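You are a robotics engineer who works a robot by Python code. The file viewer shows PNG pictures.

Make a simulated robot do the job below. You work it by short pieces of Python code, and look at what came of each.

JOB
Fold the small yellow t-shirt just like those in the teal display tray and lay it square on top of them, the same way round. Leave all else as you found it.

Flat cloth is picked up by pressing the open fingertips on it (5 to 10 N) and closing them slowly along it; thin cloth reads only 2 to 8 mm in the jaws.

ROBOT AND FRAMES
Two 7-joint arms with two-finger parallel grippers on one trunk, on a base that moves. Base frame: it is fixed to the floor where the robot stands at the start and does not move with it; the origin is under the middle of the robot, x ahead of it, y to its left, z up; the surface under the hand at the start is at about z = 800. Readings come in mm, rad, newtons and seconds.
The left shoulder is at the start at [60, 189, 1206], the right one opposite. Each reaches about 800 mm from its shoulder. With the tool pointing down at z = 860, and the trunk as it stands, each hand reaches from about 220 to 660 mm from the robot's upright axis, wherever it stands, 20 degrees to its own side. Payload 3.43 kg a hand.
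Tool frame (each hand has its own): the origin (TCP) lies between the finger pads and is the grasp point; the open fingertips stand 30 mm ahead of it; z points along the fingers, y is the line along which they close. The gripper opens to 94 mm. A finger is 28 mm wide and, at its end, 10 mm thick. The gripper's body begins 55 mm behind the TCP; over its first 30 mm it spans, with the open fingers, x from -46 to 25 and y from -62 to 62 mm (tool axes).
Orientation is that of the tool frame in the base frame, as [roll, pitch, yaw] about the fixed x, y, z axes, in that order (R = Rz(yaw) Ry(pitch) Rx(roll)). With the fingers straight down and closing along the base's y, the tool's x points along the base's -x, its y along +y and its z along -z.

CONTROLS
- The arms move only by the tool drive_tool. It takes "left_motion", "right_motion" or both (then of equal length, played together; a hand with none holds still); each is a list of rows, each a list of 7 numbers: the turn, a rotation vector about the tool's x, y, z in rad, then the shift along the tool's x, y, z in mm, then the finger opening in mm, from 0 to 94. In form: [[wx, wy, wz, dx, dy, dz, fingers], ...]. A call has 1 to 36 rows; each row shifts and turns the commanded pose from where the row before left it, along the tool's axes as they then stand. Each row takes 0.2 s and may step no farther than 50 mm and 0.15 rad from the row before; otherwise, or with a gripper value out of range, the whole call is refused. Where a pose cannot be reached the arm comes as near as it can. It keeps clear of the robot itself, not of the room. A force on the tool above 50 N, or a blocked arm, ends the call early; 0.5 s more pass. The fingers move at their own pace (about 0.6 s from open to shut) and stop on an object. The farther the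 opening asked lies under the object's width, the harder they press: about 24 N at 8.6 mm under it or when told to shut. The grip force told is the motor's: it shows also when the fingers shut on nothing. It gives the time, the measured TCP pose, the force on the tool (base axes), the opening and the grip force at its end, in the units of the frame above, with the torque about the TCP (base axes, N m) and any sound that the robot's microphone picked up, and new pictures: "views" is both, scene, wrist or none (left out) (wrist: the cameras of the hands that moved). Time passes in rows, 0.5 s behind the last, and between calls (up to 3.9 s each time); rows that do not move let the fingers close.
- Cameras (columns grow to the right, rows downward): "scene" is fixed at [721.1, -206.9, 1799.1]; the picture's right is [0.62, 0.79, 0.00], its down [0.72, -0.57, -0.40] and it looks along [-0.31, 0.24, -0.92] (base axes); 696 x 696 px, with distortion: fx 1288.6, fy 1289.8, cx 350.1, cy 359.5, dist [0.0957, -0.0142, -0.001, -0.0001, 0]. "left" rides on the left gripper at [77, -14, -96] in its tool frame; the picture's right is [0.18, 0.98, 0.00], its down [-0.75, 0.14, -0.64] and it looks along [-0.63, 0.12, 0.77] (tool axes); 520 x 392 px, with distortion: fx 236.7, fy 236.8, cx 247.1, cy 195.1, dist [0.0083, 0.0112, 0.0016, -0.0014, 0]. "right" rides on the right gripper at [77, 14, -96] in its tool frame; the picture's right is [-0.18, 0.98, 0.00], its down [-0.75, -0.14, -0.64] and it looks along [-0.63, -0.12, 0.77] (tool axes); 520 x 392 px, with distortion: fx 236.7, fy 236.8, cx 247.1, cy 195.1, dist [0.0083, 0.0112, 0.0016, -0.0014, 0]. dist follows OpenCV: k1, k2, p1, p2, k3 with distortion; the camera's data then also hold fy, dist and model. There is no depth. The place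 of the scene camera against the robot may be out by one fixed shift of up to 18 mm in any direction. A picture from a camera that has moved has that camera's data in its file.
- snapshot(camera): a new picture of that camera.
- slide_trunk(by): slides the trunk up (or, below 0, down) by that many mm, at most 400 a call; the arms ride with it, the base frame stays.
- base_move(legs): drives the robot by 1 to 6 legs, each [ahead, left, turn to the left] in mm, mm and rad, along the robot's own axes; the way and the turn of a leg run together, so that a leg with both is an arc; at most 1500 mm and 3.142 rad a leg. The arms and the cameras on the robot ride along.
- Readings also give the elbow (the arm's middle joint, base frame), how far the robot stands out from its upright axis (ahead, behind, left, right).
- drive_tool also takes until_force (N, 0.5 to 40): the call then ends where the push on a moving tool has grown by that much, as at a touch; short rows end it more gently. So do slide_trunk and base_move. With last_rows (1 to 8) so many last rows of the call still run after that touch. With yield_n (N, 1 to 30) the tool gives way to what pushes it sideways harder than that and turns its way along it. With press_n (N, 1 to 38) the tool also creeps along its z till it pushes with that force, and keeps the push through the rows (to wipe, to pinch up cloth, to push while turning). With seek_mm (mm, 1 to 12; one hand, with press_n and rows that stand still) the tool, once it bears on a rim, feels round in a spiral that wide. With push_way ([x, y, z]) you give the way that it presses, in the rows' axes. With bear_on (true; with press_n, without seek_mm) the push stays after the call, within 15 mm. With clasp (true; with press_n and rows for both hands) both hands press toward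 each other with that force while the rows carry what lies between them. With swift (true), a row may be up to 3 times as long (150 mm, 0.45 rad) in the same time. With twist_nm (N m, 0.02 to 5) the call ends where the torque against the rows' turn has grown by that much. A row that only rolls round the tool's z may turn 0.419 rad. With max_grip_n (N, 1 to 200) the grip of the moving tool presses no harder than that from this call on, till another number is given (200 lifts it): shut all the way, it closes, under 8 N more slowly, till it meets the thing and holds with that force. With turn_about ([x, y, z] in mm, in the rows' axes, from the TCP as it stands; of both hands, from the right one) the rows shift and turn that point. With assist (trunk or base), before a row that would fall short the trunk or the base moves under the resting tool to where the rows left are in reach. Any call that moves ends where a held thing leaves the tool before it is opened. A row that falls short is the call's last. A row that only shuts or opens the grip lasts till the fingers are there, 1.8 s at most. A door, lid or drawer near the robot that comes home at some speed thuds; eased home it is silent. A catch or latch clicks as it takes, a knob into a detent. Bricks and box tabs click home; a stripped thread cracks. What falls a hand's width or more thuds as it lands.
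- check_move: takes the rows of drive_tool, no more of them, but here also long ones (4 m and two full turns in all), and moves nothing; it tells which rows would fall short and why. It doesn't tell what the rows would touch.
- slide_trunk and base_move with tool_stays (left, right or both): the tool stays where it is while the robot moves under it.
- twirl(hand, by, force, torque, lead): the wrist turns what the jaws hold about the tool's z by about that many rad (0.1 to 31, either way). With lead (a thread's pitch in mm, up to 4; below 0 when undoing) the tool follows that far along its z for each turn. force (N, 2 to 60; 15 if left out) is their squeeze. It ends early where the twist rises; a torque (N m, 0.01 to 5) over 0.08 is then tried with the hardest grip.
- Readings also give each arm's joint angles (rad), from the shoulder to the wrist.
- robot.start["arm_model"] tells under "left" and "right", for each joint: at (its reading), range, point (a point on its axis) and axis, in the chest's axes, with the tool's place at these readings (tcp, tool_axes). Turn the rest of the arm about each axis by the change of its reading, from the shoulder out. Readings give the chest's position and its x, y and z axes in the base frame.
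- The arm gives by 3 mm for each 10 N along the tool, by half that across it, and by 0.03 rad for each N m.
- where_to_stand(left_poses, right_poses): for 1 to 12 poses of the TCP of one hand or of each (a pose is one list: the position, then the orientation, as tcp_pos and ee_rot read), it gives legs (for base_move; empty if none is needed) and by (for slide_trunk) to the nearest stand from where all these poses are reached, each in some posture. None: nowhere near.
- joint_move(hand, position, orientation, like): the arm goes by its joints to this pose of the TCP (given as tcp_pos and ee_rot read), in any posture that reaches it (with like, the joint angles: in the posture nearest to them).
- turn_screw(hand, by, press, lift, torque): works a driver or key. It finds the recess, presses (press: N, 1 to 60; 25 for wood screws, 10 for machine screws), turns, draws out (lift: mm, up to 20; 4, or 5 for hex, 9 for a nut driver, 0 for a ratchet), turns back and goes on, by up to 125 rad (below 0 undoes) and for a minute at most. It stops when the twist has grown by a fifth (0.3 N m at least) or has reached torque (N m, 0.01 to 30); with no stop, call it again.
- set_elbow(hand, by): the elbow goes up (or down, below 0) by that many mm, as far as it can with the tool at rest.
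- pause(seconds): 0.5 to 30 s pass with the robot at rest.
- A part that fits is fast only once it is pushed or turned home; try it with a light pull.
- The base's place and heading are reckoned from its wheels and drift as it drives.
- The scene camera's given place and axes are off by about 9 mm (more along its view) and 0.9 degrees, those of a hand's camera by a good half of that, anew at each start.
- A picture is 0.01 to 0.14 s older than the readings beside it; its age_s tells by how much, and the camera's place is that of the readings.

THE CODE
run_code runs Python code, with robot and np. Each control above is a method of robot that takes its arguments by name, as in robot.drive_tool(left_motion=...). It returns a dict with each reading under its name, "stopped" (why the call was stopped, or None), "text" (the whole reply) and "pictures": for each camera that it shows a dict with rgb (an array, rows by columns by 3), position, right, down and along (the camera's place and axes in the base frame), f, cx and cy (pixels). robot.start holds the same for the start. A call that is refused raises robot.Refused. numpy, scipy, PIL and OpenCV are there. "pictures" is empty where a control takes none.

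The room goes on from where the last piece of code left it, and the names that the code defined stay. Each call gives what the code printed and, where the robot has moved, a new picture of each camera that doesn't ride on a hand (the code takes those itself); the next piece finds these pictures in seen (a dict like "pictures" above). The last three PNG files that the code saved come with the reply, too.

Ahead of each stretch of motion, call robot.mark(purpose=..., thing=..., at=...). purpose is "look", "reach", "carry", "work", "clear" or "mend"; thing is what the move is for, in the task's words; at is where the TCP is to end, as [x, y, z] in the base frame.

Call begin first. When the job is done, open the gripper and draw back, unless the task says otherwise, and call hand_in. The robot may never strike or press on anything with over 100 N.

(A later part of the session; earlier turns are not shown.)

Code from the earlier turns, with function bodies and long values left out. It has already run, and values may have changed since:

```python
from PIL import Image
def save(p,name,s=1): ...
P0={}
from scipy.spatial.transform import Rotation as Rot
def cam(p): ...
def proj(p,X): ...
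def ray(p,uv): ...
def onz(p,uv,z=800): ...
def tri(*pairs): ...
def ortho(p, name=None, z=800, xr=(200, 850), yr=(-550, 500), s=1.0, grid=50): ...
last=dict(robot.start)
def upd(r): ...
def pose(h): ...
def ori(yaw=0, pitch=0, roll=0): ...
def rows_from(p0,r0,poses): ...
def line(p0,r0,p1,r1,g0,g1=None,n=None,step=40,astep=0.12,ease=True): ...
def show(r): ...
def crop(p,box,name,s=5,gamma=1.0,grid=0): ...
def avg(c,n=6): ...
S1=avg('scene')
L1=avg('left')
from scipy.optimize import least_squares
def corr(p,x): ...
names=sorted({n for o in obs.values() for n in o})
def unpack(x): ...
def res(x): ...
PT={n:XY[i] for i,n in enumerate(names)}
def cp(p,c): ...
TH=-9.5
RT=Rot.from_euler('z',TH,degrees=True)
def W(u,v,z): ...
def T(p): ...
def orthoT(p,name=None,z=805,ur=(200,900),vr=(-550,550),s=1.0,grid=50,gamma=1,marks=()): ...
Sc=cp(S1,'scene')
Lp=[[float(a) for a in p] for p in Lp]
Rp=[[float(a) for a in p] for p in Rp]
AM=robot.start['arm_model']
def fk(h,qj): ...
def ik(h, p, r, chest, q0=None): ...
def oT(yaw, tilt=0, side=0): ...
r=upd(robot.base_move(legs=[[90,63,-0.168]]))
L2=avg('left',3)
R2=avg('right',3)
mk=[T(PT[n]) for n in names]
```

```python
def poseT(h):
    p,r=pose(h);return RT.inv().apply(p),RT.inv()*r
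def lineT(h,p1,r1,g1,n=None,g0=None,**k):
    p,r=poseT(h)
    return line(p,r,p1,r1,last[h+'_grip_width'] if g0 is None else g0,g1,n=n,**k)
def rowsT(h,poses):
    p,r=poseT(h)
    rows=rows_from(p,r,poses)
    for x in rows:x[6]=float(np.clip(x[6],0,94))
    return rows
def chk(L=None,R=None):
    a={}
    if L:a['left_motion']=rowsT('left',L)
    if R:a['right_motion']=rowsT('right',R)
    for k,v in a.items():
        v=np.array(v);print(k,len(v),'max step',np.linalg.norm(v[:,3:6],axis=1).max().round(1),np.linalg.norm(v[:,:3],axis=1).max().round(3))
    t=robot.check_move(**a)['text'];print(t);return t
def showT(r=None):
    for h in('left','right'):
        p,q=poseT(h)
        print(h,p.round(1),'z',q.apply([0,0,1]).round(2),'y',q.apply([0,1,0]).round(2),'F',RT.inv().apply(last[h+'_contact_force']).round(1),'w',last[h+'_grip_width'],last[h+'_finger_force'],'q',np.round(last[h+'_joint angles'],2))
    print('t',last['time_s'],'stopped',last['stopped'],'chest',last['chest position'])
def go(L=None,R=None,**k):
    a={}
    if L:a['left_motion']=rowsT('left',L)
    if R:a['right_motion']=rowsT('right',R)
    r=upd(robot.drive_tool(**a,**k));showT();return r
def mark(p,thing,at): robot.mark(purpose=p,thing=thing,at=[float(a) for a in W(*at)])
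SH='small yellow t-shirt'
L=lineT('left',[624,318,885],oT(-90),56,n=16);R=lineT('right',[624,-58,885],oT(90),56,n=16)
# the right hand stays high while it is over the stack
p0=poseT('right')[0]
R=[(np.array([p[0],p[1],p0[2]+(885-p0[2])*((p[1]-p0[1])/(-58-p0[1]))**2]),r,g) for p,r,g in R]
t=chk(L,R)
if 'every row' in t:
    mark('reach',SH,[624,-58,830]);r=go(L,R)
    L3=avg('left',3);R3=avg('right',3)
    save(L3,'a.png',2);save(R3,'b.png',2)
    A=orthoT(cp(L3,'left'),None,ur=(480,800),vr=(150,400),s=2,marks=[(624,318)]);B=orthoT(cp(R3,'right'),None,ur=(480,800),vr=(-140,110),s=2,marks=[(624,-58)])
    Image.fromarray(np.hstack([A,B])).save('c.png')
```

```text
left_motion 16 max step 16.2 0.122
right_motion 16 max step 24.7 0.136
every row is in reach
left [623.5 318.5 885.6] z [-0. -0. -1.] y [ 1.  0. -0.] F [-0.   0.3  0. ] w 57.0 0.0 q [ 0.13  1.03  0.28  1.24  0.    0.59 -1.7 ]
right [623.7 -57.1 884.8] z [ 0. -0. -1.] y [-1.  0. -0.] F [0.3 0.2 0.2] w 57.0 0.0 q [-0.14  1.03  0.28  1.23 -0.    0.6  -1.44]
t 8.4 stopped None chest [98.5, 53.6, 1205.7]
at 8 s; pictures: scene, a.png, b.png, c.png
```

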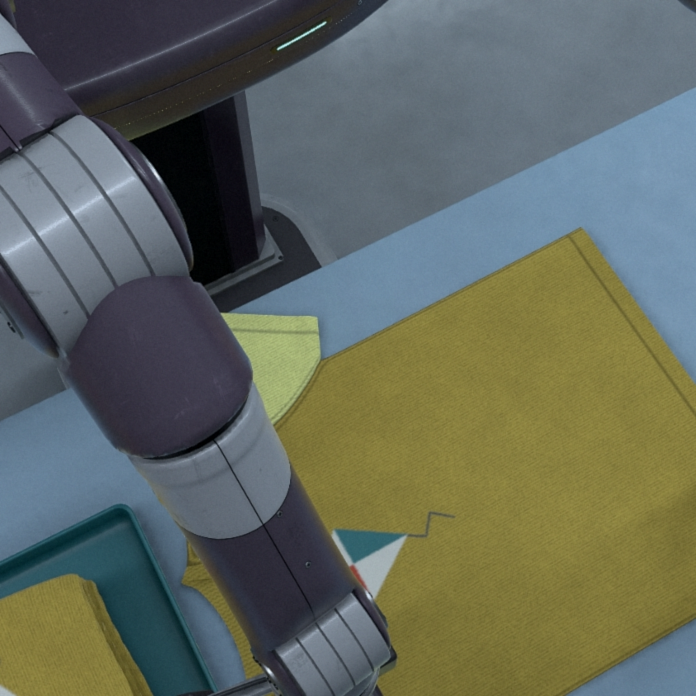

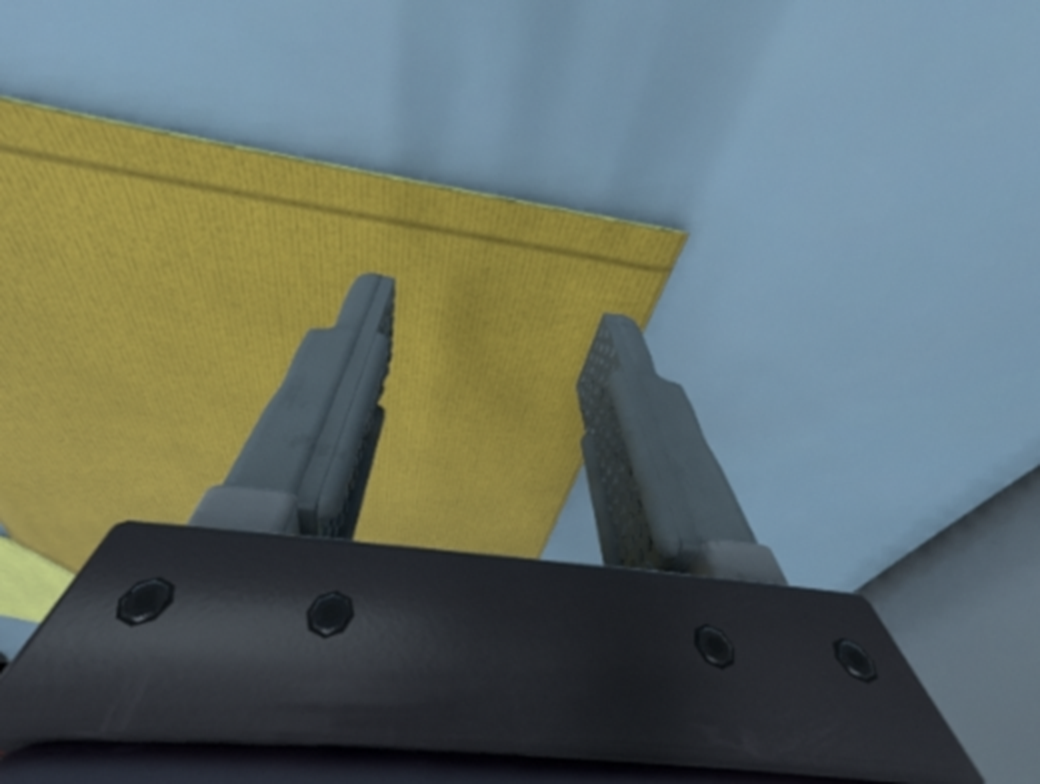

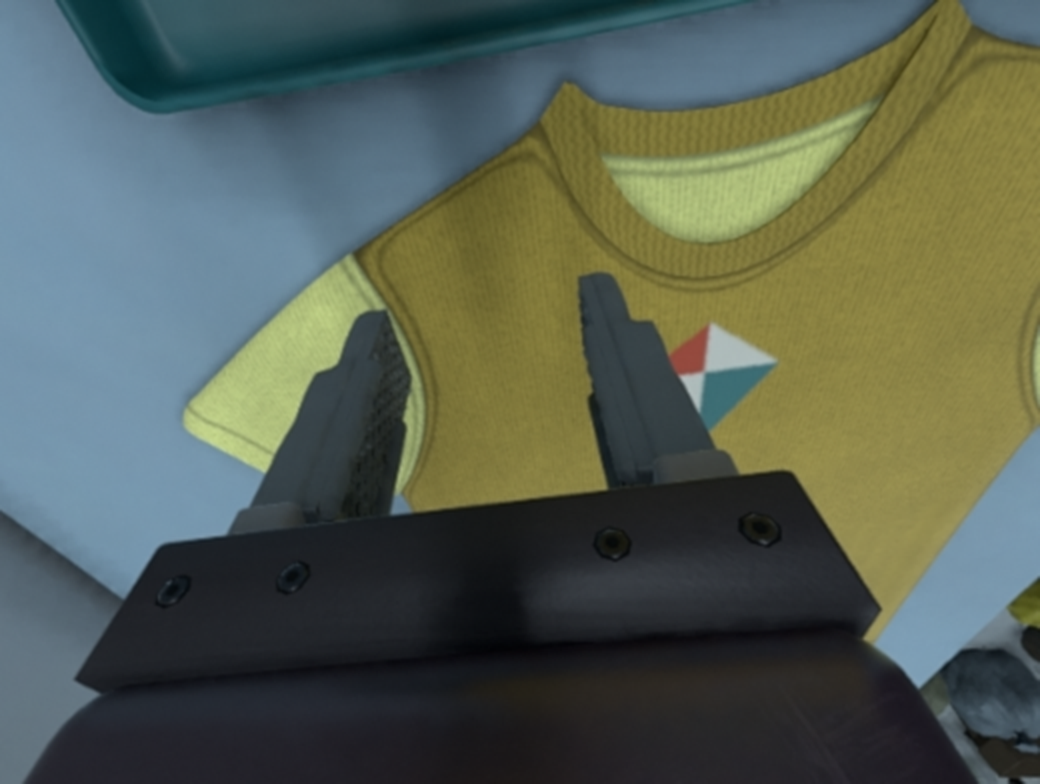

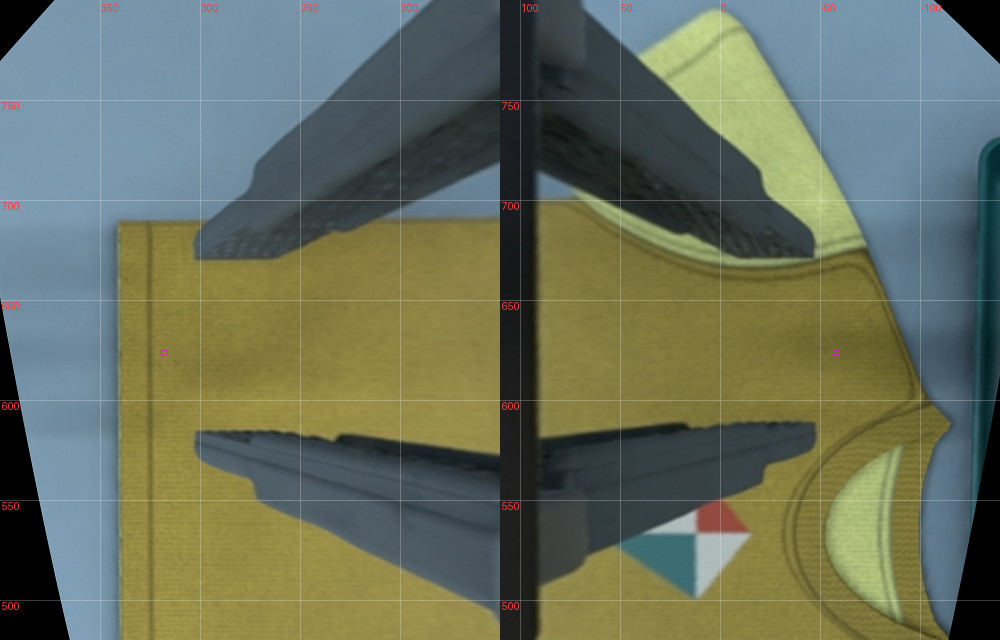

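```python
L=lineT('left',[619,320,841],oT(-90),56,n=4,g0=56);R=lineT('right',[626,-63,841],oT(90),56,n=4,g0=56)
go(L,R)
still=lambda g,n:[[0,0,0,0,0,0,g]]*n
r=upd(robot.drive_tool(left_motion=still(56,6),right_motion=still(56,6),press_n=7,views='wrist'));showT();print(r['text'][-600:])
save(r['pictures']['left'],'a.png',2);save(r['pictures']['right'],'b.png',2)
```

```text
left [619.2 319.7 840.5] z [-0. -0. -1.] y [ 1.  0. -0.] F [-0.   0.2  0.1] w 57.0 0.1 q [ 0.14  1.13  0.29  1.18  0.    0.54 -1.7 ]
right [626.3 -63.3 842. ] z [ 0. -0. -1.] y [-1.  0. -0.] F [-0.   0.3  0.1] w 57.0 0.1 q [-0.12  1.15  0.28  1.14 -0.    0.56 -1.45]
t 10.4 stopped None chest [98.5, 53.6, 1205.7]
left [618.9 319.8 828.6] z [-0. -0. -1.] y [ 1.  0. -0.] F [-1.2  0.8  7.1] w 54.1 0.4 q [ 0.14  1.18  0.29  1.14  0.    0.54 -1.7 ]
right [626.7 -62.9 834.7] z [ 0. -0. -1.] y [-1.  0. -0.] F [1.  0.2 6.1] w 55.9 0.0 q [-0.12  1.18  0.27  1.12 -0.    0.57 -1.45]
t 11.8 stopped None chest [97.0, 53.6, 1206.0]
e: [0.33, 0.11, 2.63]
right_ft_torque: [-0.02, 0.08, 0.0]
right_grip_width: 55.9
right_finger_force: 0.0
right_joint angles: [-0.124, 1.185, 0.272, 1.115, -0.005, 0.567, -1.447]
right_elbow: [430.8, -156.8, 1250.0]
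left joints allow a turn about the tool's z of: [1.222, -4.712]
right joints allow a turn about the tool's z of: [4.363, -1.571]
trunk travel left (down, up): [-778.0, 212.0]
robot x, y, heading: [95.1, 60.1, -0.167]
stands out: [590.0, 260.0, 360.0, 260.0]
chest position: [97.0, 53.6, 1206.0]
chest axes: [[0.9855, -0.1697, -0.0015], [0.1697, 0.9855, -0.0003], [0.0015, 0.0001, 1.0]]
at 12 s; pictures: scene, a.png, b.png
```

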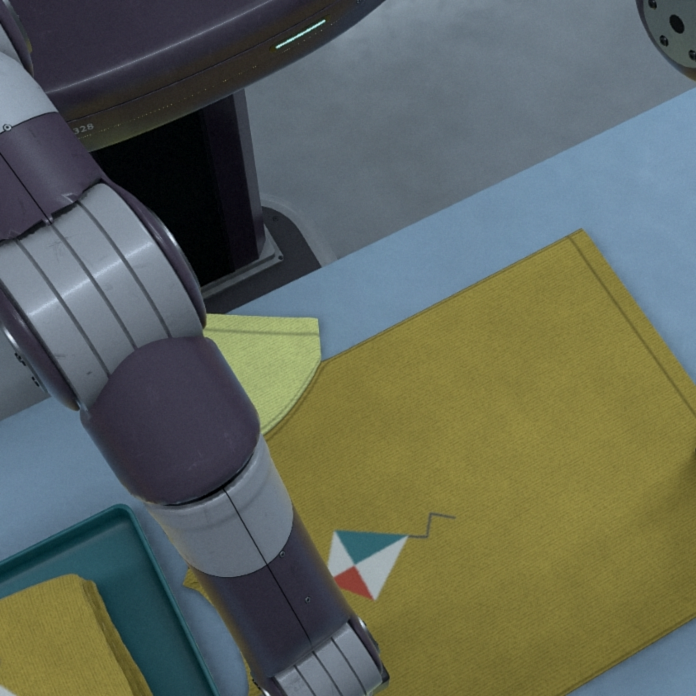

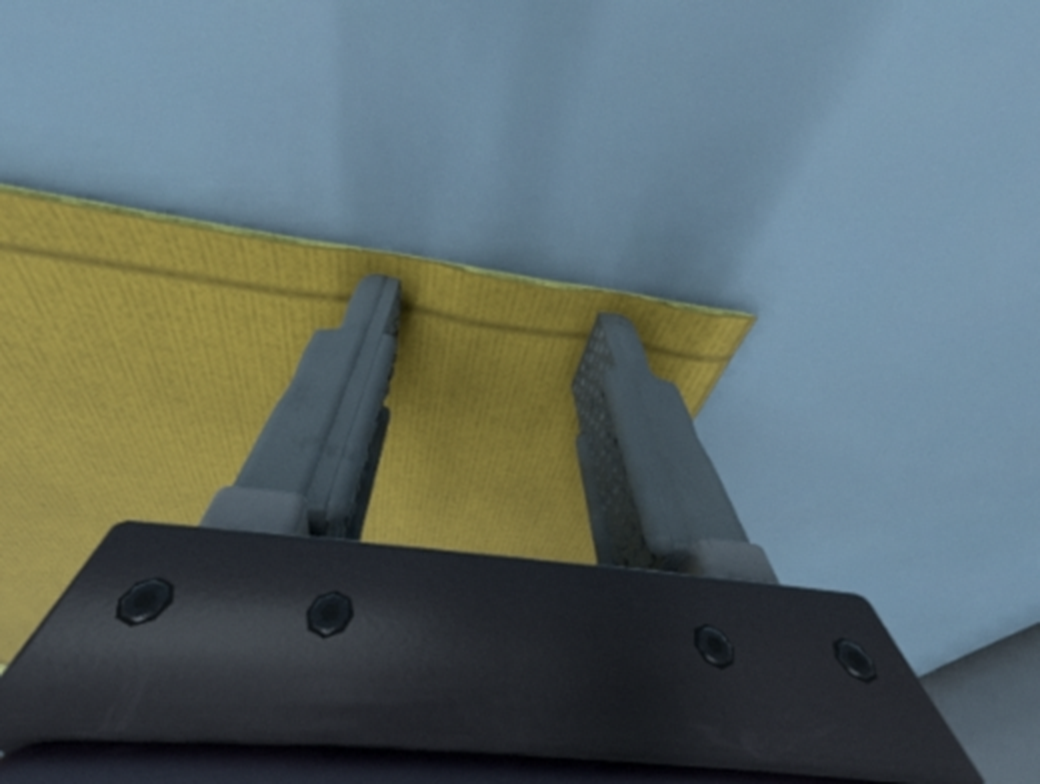

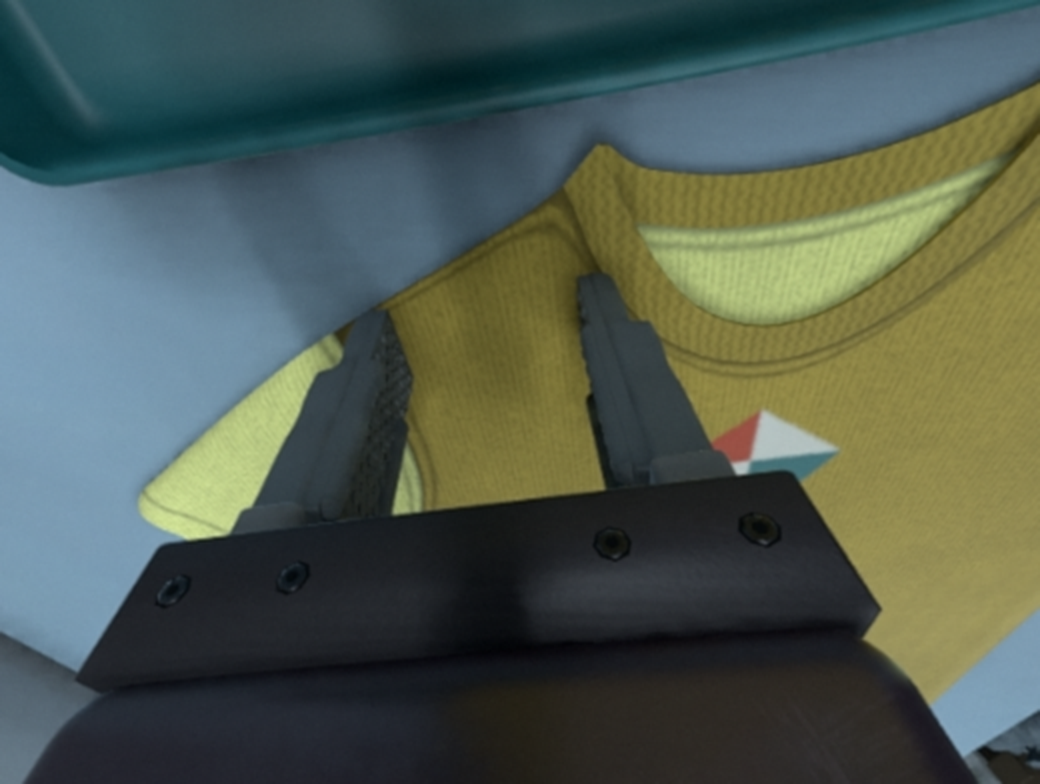

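```python
mark('work',SH,[626,-63,834])
cl=[[0,0,0,0,0,0,float(g)] for g in np.linspace(50,0,11)]+still(0,2)
r=upd(robot.drive_tool(left_motion=cl,right_motion=cl,press_n=7,views='wrist'));showT()
save(r['pictures']['left'],'a.png',2);save(r['pictures']['right'],'b.png',2)
```

```text
left [620.4 319.6 829.1] z [ 0.01  0.   -1.  ] y [1.   0.01 0.01] F [ 0.5 -0.1  1.9] w 6.4 2.2 q [ 0.14  1.17  0.3   1.15 -0.    0.52 -1.7 ]
right [627.1 -63.  835.5] z [ 0.  0. -1.] y [-1.  0. -0.] F [0.5 0.6 2.1] w 5.3 24.2 q [-0.12  1.18  0.27  1.12  0.    0.56 -1.46]
t 16.4 stopped stopped in row 10 (left hand): the held thing left the tool; the commanded pose is now the measured one chest [98.1, 53.3, 1205.7]
at 16 s; pictures: scene, a.png, b.png
```

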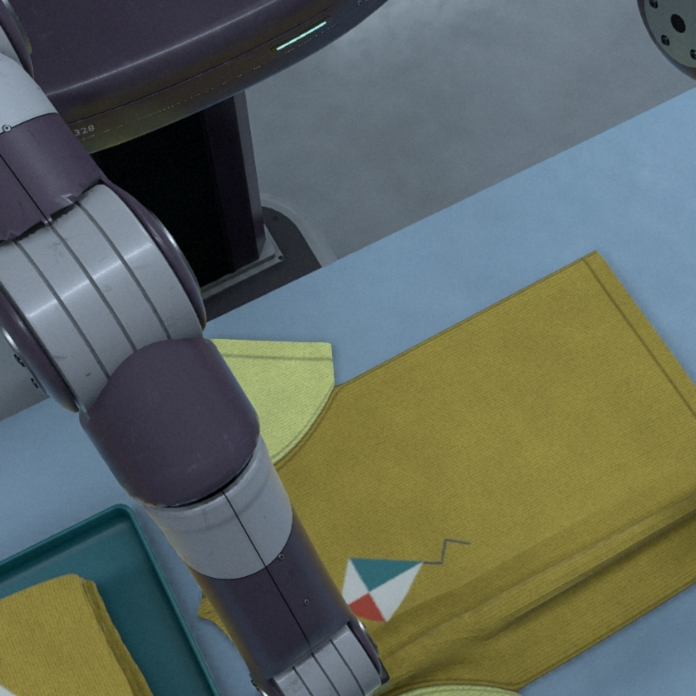

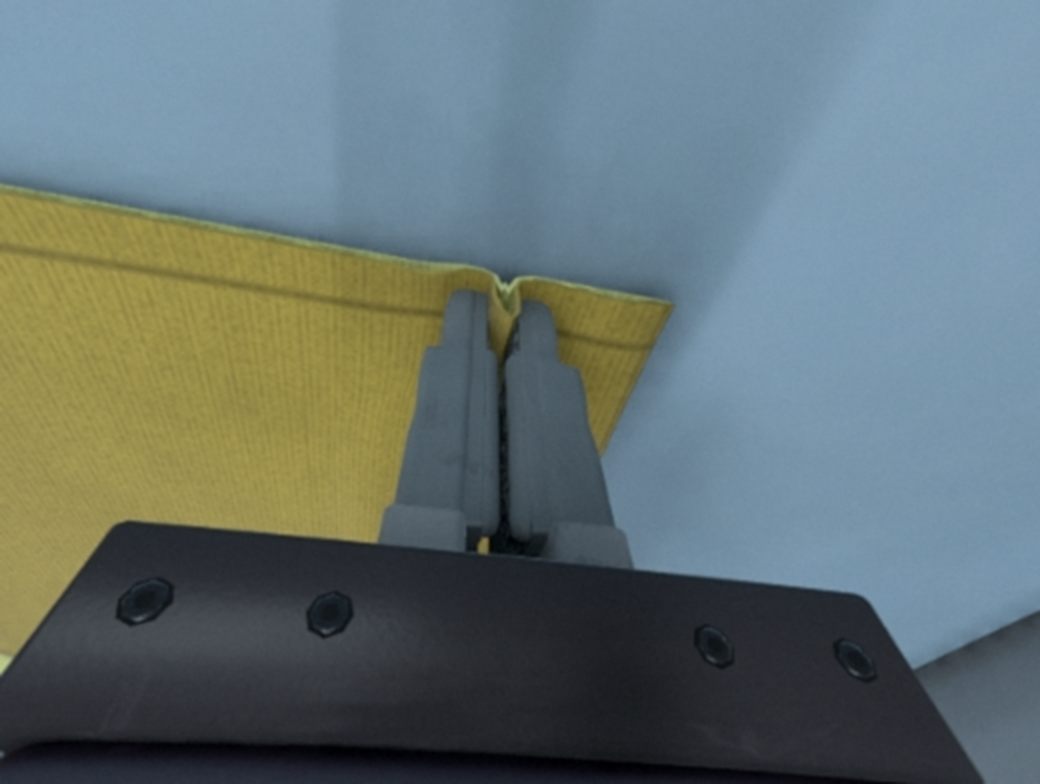

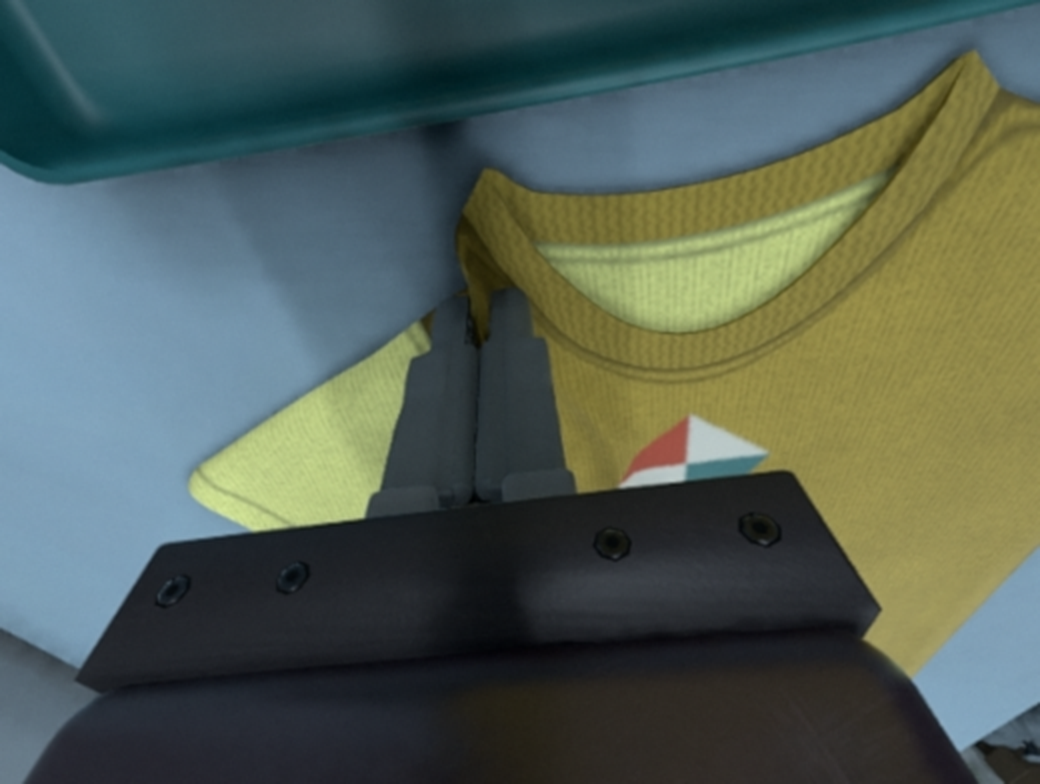

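```python
r=upd(robot.drive_tool(left_motion=still(0,2),right_motion=still(0,2)));showT()
if last['left_finger_force']>10 and last['left_grip_width']>1.5:
    mark('work',SH,[640,-63,950])
    L=lineT('left',[634,320,944],oT(-90,8),0,n=6,g0=0);R=lineT('right',[640,-63,950],oT(90,8),0,n=6,g0=0)
    r=go(L,R,views='wrist')
    save(r['pictures']['left'],'a.png',2);save(r['pictures']['right'],'b.png',2)
```

```text
left [620.  319.5 829. ] z [ 0.01  0.   -1.  ] y [1.   0.01 0.01] F [ 0.2 -0.3  2.6] w 4.6 23.6 q [ 0.14  1.17  0.3   1.15 -0.    0.52 -1.7 ]
right [626.7 -63.  835.5] z [ 0.  0. -1.] y [-1.  0. -0.] F [0.6 0.6 2.3] w 5.3 23.9 q [-0.12  1.18  0.28  1.12  0.    0.56 -1.46]
t 16.9 stopped None chest [98.0, 53.3, 1205.8]
left [634.1 320.5 943.3] z [ 0.14 -0.   -0.99] y [ 0.99 -0.    0.14] F [-0.1 -0.3 -0.4] w 4.6 23.9 q [ 0.14  0.83  0.32  1.37  0.04  0.48 -1.74]
right [639.4 -62.9 948.7] z [ 0.14  0.   -0.99] y [-0.99  0.   -0.14] F [-0.   0.6 -0.2] w 5.1 24.4 q [-0.13  0.83  0.31  1.35 -0.03  0.51 -1.42]
t 19.3 stopped None chest [98.2, 53.3, 1205.8]
at 19 s; pictures: scene, a.png, b.png
```

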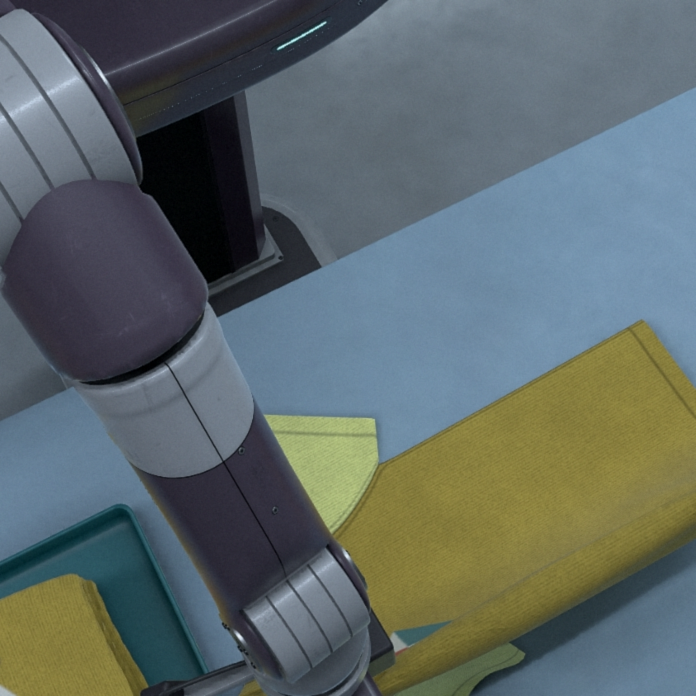

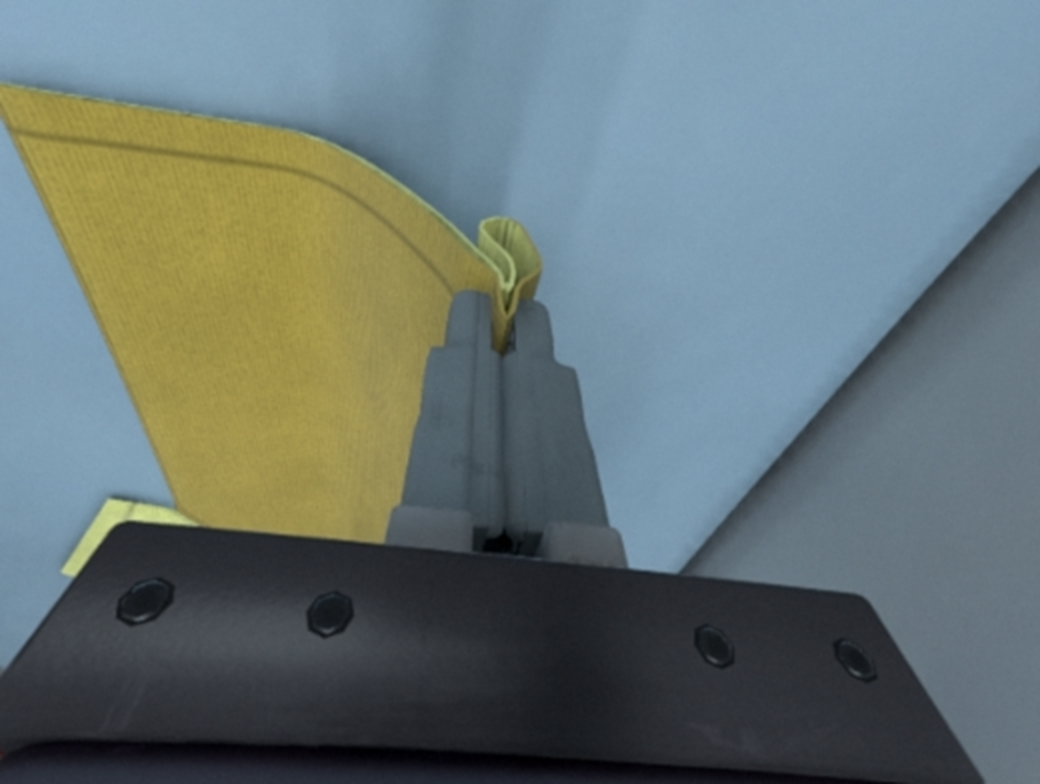

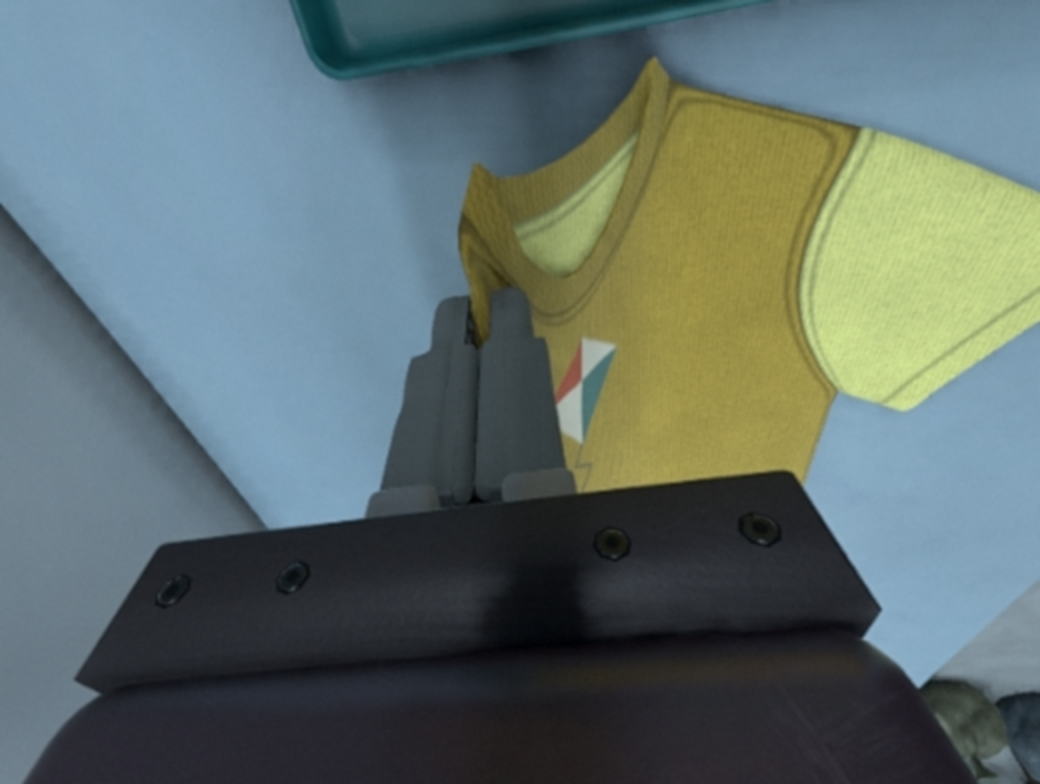

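```python
L4=avg('left',5);R4=avg('right',5);S4=avg('scene',3)
crop(L4,(200,80,300,190),'a.png',9,0.8);crop(R4,(200,20,360,190),'b.png',6,0.7);crop(S4,(350,480,696,696),'c.png',3,0.7)
```

```text
at 19 s; pictures: a.png, b.png, c.png
```

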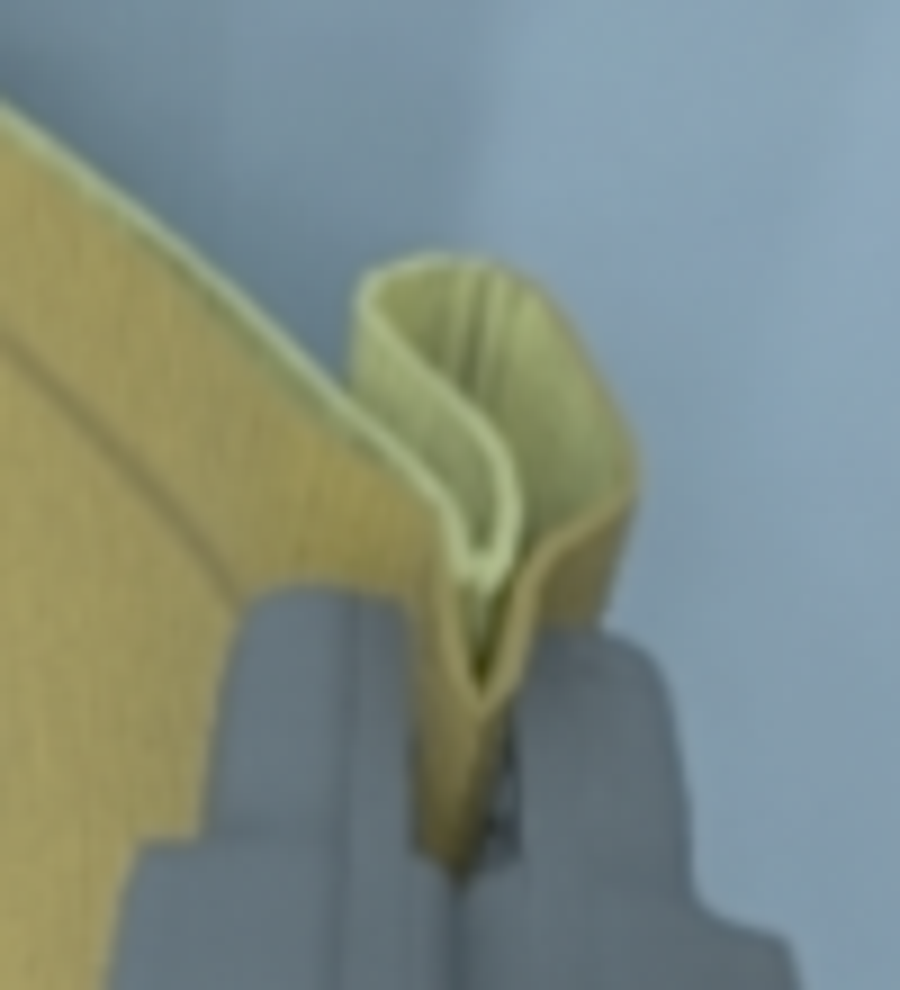

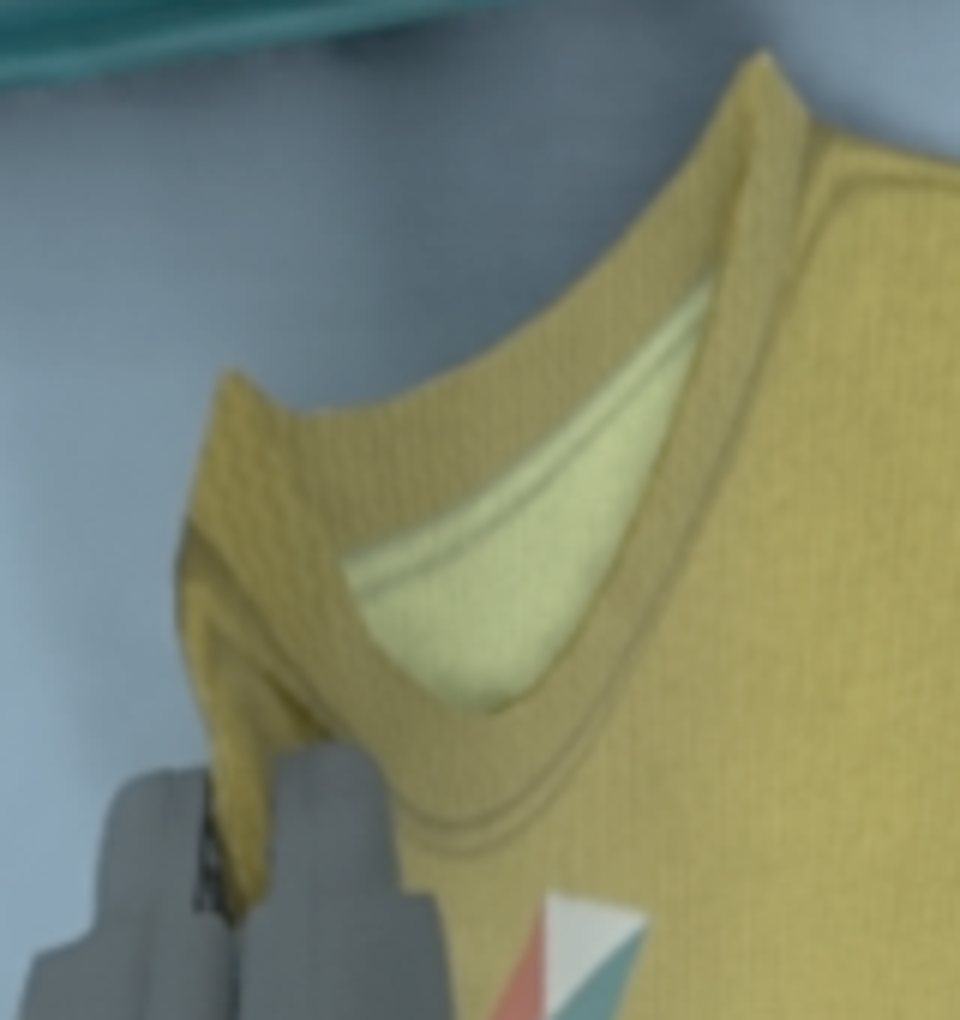

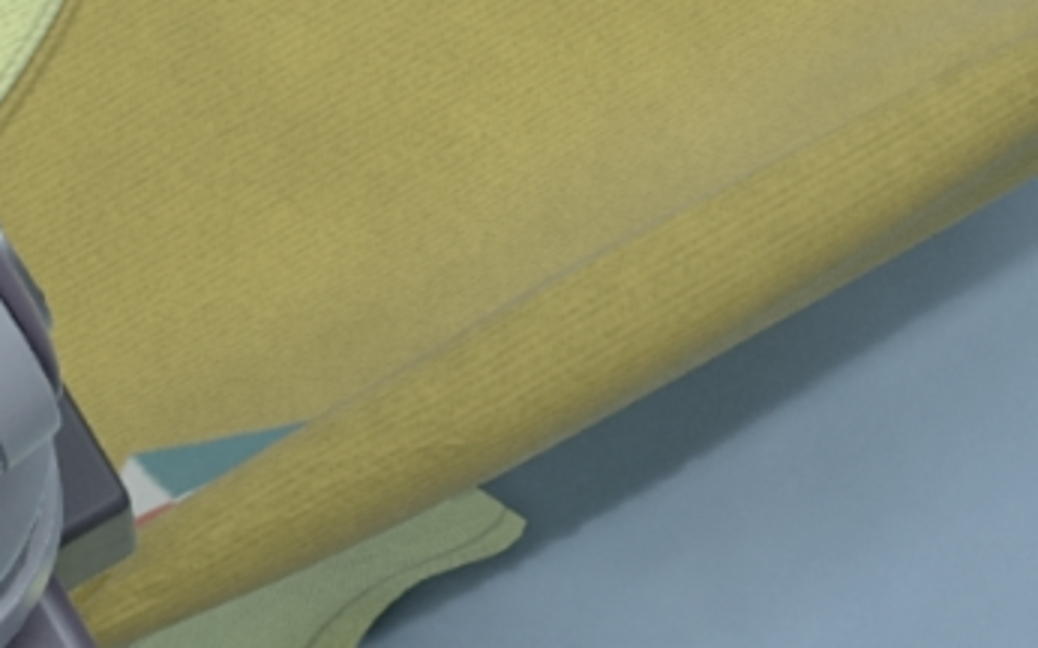

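```python
DZ={'left':798.6,'right':804.7}   # fingertip height read when pressing on the cloth
DU={'left':-3.5,'right':3.0}
def tipose(h,u,v,hh,yaw,tilt,g,side=0):
    r=oT(yaw,tilt,side);p=np.array([u+DU[h],v,DZ[h]+hh])-r.apply([0,0,30]);return (p,r,g)
def tip(h):
    p,r=poseT(h);return p+r.apply([0,0,30])-[DU[h],0,DZ[h]]
print(tip('left'),tip('right'))
def ez(n,a=0.5):
    t=np.arange(1,n+1)/n;return (1-a)*t+a*(3*t*t-2*t**3)
L=[];R=[]
for t in ez(14):
    u=641+(745-641)*t**1.3;hh=115+(352-115)*t;tl=8+(32-8)*t
    L.append(tipose('left',u,321,hh,-90,tl,0));R.append(tipose('right',u,-64,hh,90,tl,0))
t=chk(L,R)
if 'every row' in t:
    mark('work',SH,R[-1][0]);r=go(L,R,views='wrist')
    save(r['pictures']['left'],'a.png',2);save(r['pictures']['right'],'b.png',2)
```

```text
[641.72121909 320.44437864 114.98352834] [640.4710997  -62.88114395 114.28358778]
left_motion 14 max step 22.5 0.037
right_motion 14 max step 22.5 0.037
every row is in reach
left [ 725.1  321.1 1176.4] z [ 0.53 -0.   -0.85] y [0.85 0.   0.53] F [ 0.  -0.1 -0.5] w 4.6 23.6 q [ 0.14  0.55  0.17  1.31  0.14  0.57 -1.81]
right [ 731.2  -63.4 1182.9] z [ 0.54 -0.   -0.84] y [-0.84  0.   -0.54] F [-0.2  0.3 -0.2] w 5.1 23.8 q [-0.12  0.57  0.15  1.27 -0.12  0.59 -1.37]
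t 22.6 stopped None chest [98.0, 53.2, 1205.8]
at 23 s; pictures: scene, a.png, b.png
```

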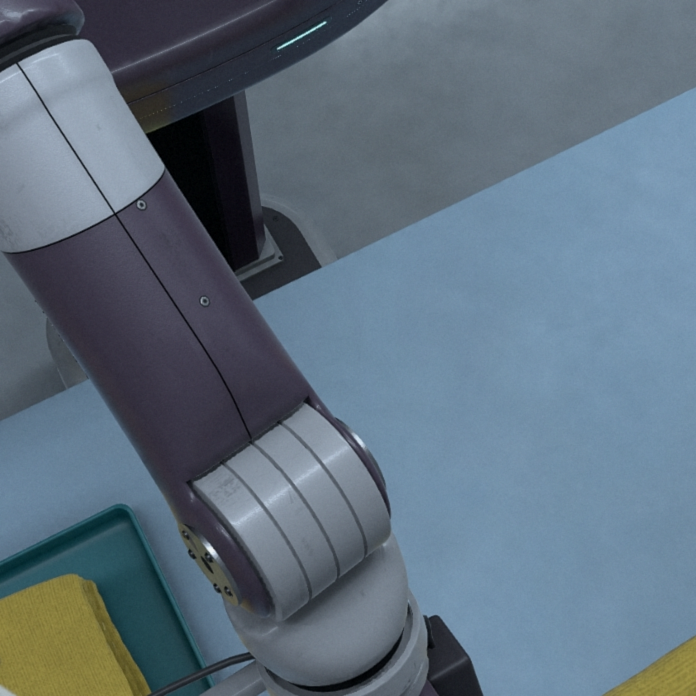

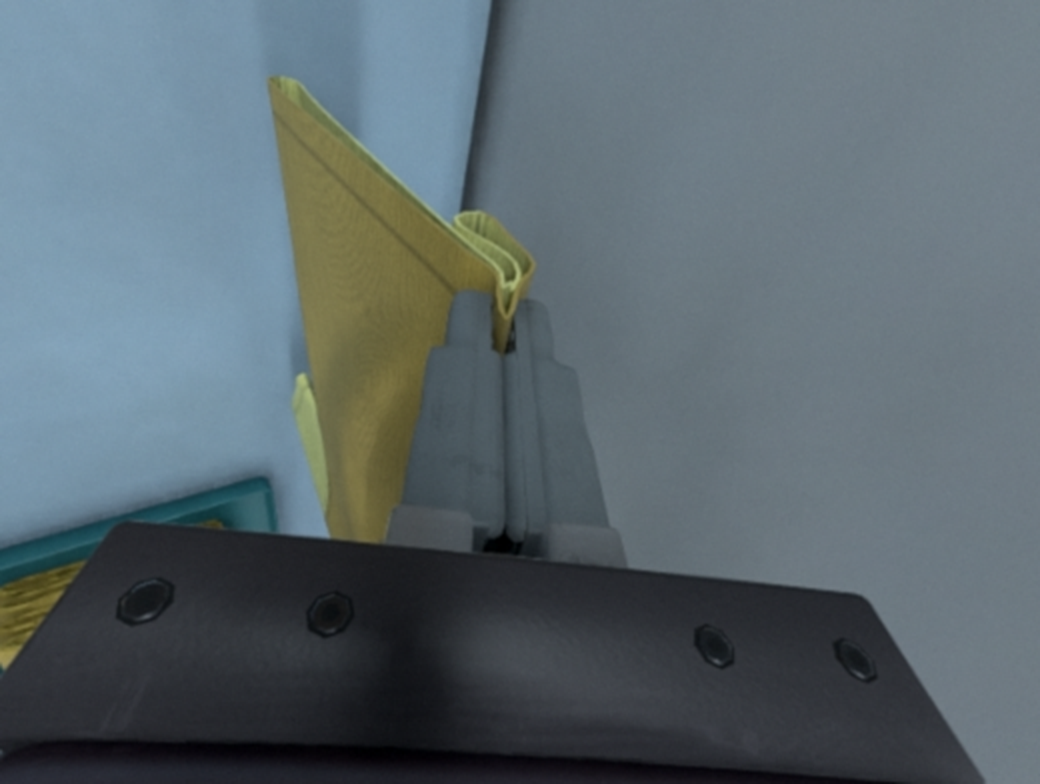

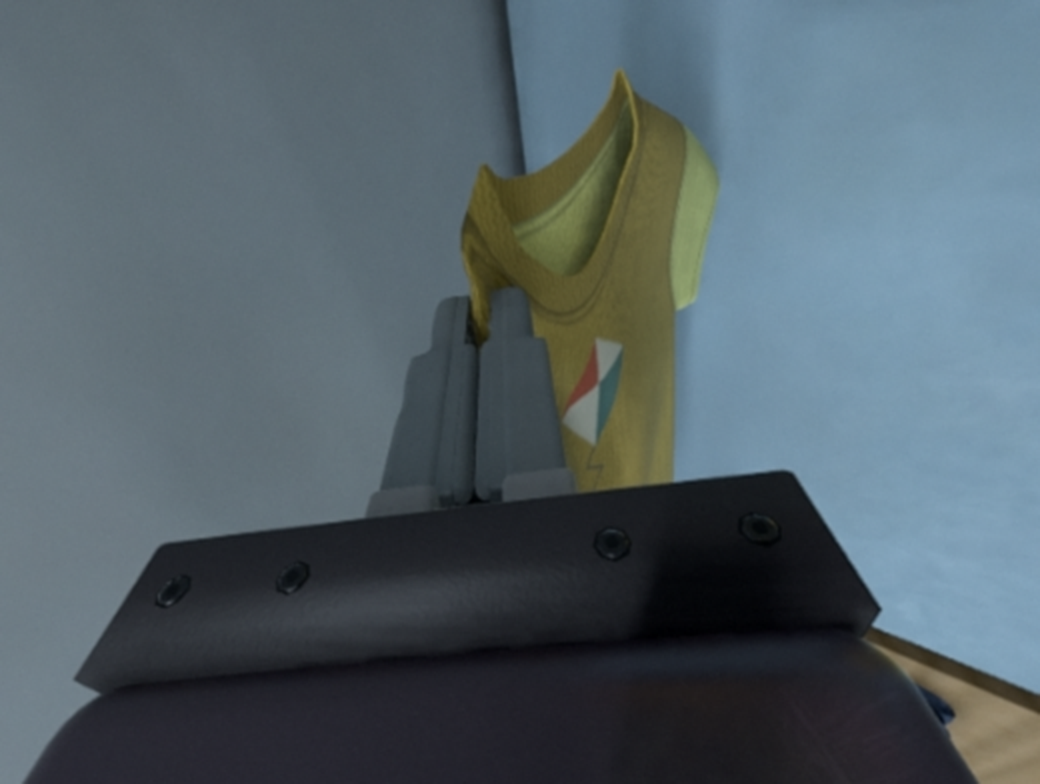

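```python
L5=avg('left',3);R5=avg('right',3)
for a,b in[((150.5,187),(359,90)),((146,206),(347.5,151))]:
    X,e=tri((cp(L5,'left'),a),(cp(R5,'right'),b));print(T(X).round(1),e)
def laypath(uend=380,hend=14,tend=25,n=22):
    L=[];R=[]
    for t in ez(n,0.4):
        u=745+(uend-745)*t;hh=352+(hend-352)*t**1.2;tl=32+(tend-32)*t
        L.append(tipose('left',u,321,hh,-90,tl,0));R.append(tipose('right',u,-64,hh,90,tl,0))
    return L,R
L,R=laypath();t=chk(L,R)
ch=T(last['chest position']);print(ch)
for h,Pp in(('left',L),('right',R)):
    q=last[h+'_joint angles']
    for p,r_,g in Pp[1::2]:
        q,e=ik(h,p,r_,ch,q);print(h,p.round(),round(e,1),q.round(2))
```

```text
[755.4   8.5 791. ] [2.9477120452648236, 2.9477120452648524]
[730.3  63.4 906.3] [6.846950576298294, 6.8469505762982985]
left_motion 22 max step 27.7 0.007
right_motion 22 max step 27.7 0.011
left hand would fall short: row 14, 15, 16, 17, 18, 19, 20, 21, 22 (row 14: joint 2, 7 at its end (1 is at the shoulder); short by 27.0 mm and 0.0 rad; another posture of the arm reaches the last pose; with assist the robot looks for a place from which the rows are in reach)
right hand would fall short: row 22 (row 22: the arm would meet the robot's body; short by 5.0 mm and 0.0 rad; the last pose is in reach with the trunk moved by 50.0 mm; with assist the robot looks for a place from which the rows are in reach)
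[  87.87545632   68.64505938 1205.8       ]
left [ 702.  321. 1164.] 0.0 [ 0.14  0.49  0.21  1.4   0.15  0.5  -1.83]
left [ 674.  321. 1143.] 0.0 [ 0.15  0.41  0.28  1.53  0.2   0.4  -1.88]
left [ 640.  321. 1117.] 0.0 [ 0.16  0.32  0.37  1.66  0.29  0.29 -1.99]
left [ 603.  321. 1085.] 0.0 [ 0.18  0.19  0.58  1.7   0.49  0.19 -2.21]
left [ 564.  321. 1049.] 0.0 [ 0.2  -0.04  0.99  1.59  0.69  0.15 -2.43]
left [ 525.  321. 1010.] 0.0 [ 0.22 -0.28  1.39  1.46  0.82  0.14 -2.58]
left [486. 321. 971.] 9.7 [ 0.24 -0.29  1.49  1.49  1.2   0.11 -2.98]
left [449. 321. 933.] 23.6 [ 0.26 -0.29  1.62  1.43  1.18  0.09 -2.98]
left [416. 321. 897.] 39.7 [ 0.27 -0.26  1.64  1.47  1.16  0.06 -2.98]
left [387. 321. 865.] 55.9 [ 0.28 -0.14  1.64  1.44  1.14  0.05 -2.98]
left [364. 321. 840.] 68.4 [ 0.3  -0.02  1.64  1.39  1.12  0.03 -2.98]
right [ 709.  -64. 1170.] 0.0 [-0.12  0.51  0.19  1.37 -0.13  0.52 -1.35]
right [ 680.  -64. 1149.] 0.0 [-0.13  0.42  0.26  1.51 -0.16  0.42 -1.31]
right [ 646.  -64. 1123.] 0.0 [-0.14  0.34  0.34  1.64 -0.24  0.31 -1.22]
right [ 610.  -64. 1091.] 0.0 [-0.15  0.23  0.51  1.72 -0.41  0.19 -1.04]
right [ 571.  -64. 1055.] 0.0 [-0.17  0.    0.91  1.62 -0.62  0.14 -0.81]
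right [ 531.  -64. 1017.] 0.0 [-0.19 -0.25  1.32  1.49 -0.76  0.13 -0.64]
right [493. -64. 977.] 0.0 [-0.22 -0.29  1.45  1.55 -1.88  0.11  0.51]
right [456. -64. 939.] 0.0 [-0.25 -0.29  1.57  1.59 -2.55  0.2   1.21]
right [422. -64. 903.] 0.0 [-0.29 -0.22  1.64  1.6  -2.75  0.34  1.46]
right [393. -64. 872.] 0.0 [-0.34 -0.06  1.64  1.62 -2.84  0.5   1.61]
right [370. -64. 846.] 1.3 [-0.4   0.1   1.64  1.6  -2.84  0.62  1.69]
at 24 s; pictures: scene
```

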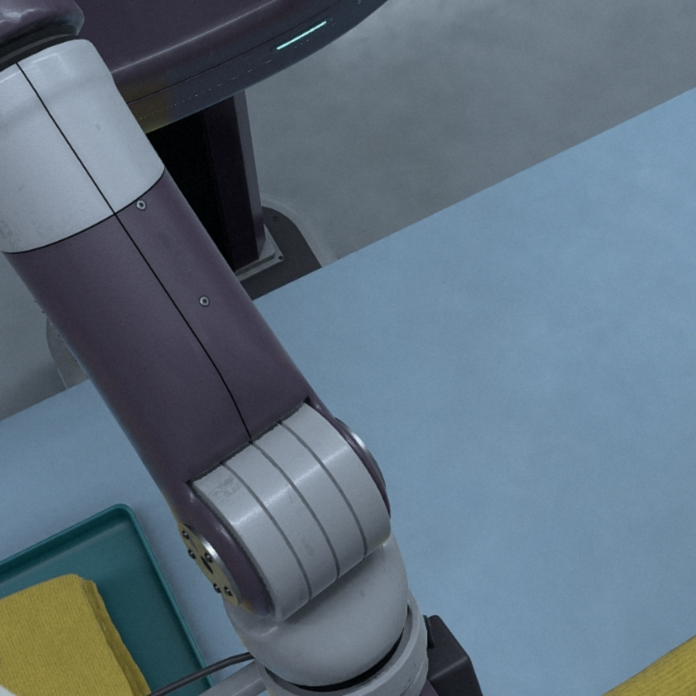

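```python
def onv(p,uv,v):
    C,D=ray(p,uv);C=T(C);D=RT.inv().apply(D[0]);return C+D*(v-C[1])/D[1]
crop(L5,(110,150,210,270),'a.png',8,0.8,grid=10);crop(R5,(290,20,400,180),'b.png',6,0.7,grid=10)
print(onv(cp(L5,'left'),(150.5,187),5),onv(cp(L5,'left'),(150.5,187),95),onv(cp(L5,'left'),(146,206),5))
print(onv(cp(R5,'right'),(359,90),3),onv(cp(R5,'right'),(347.5,151),95),onv(cp(R5,'right'),(341,62),-68))
for X in([745,3,820],[745,95,875],[745,80,912],[745,341,915]):
    print(X,proj(cp(L5,'left'),W(*X)).round(),proj(cp(R5,'right'),W(*X)).round())
```

```text
[759.11407569   5.         787.44720962] [737.59074566  95.         891.21590865] [733.78969776   5.         846.17642066]
[749.25800103   3.         807.20080777] [748.40720188  95.         853.6254933 ] [751.24312308 -68.         923.34448315]
[745, 3, 820] [148. 198.] [360.  93.]
[745, 95, 875] [152. 181.] [346. 157.]
[745, 80, 912] [158. 199.] [341. 161.]
[745, 341, 915] [146.  31.] [333. 258.]
at 24 s; pictures: a.png, b.png
```

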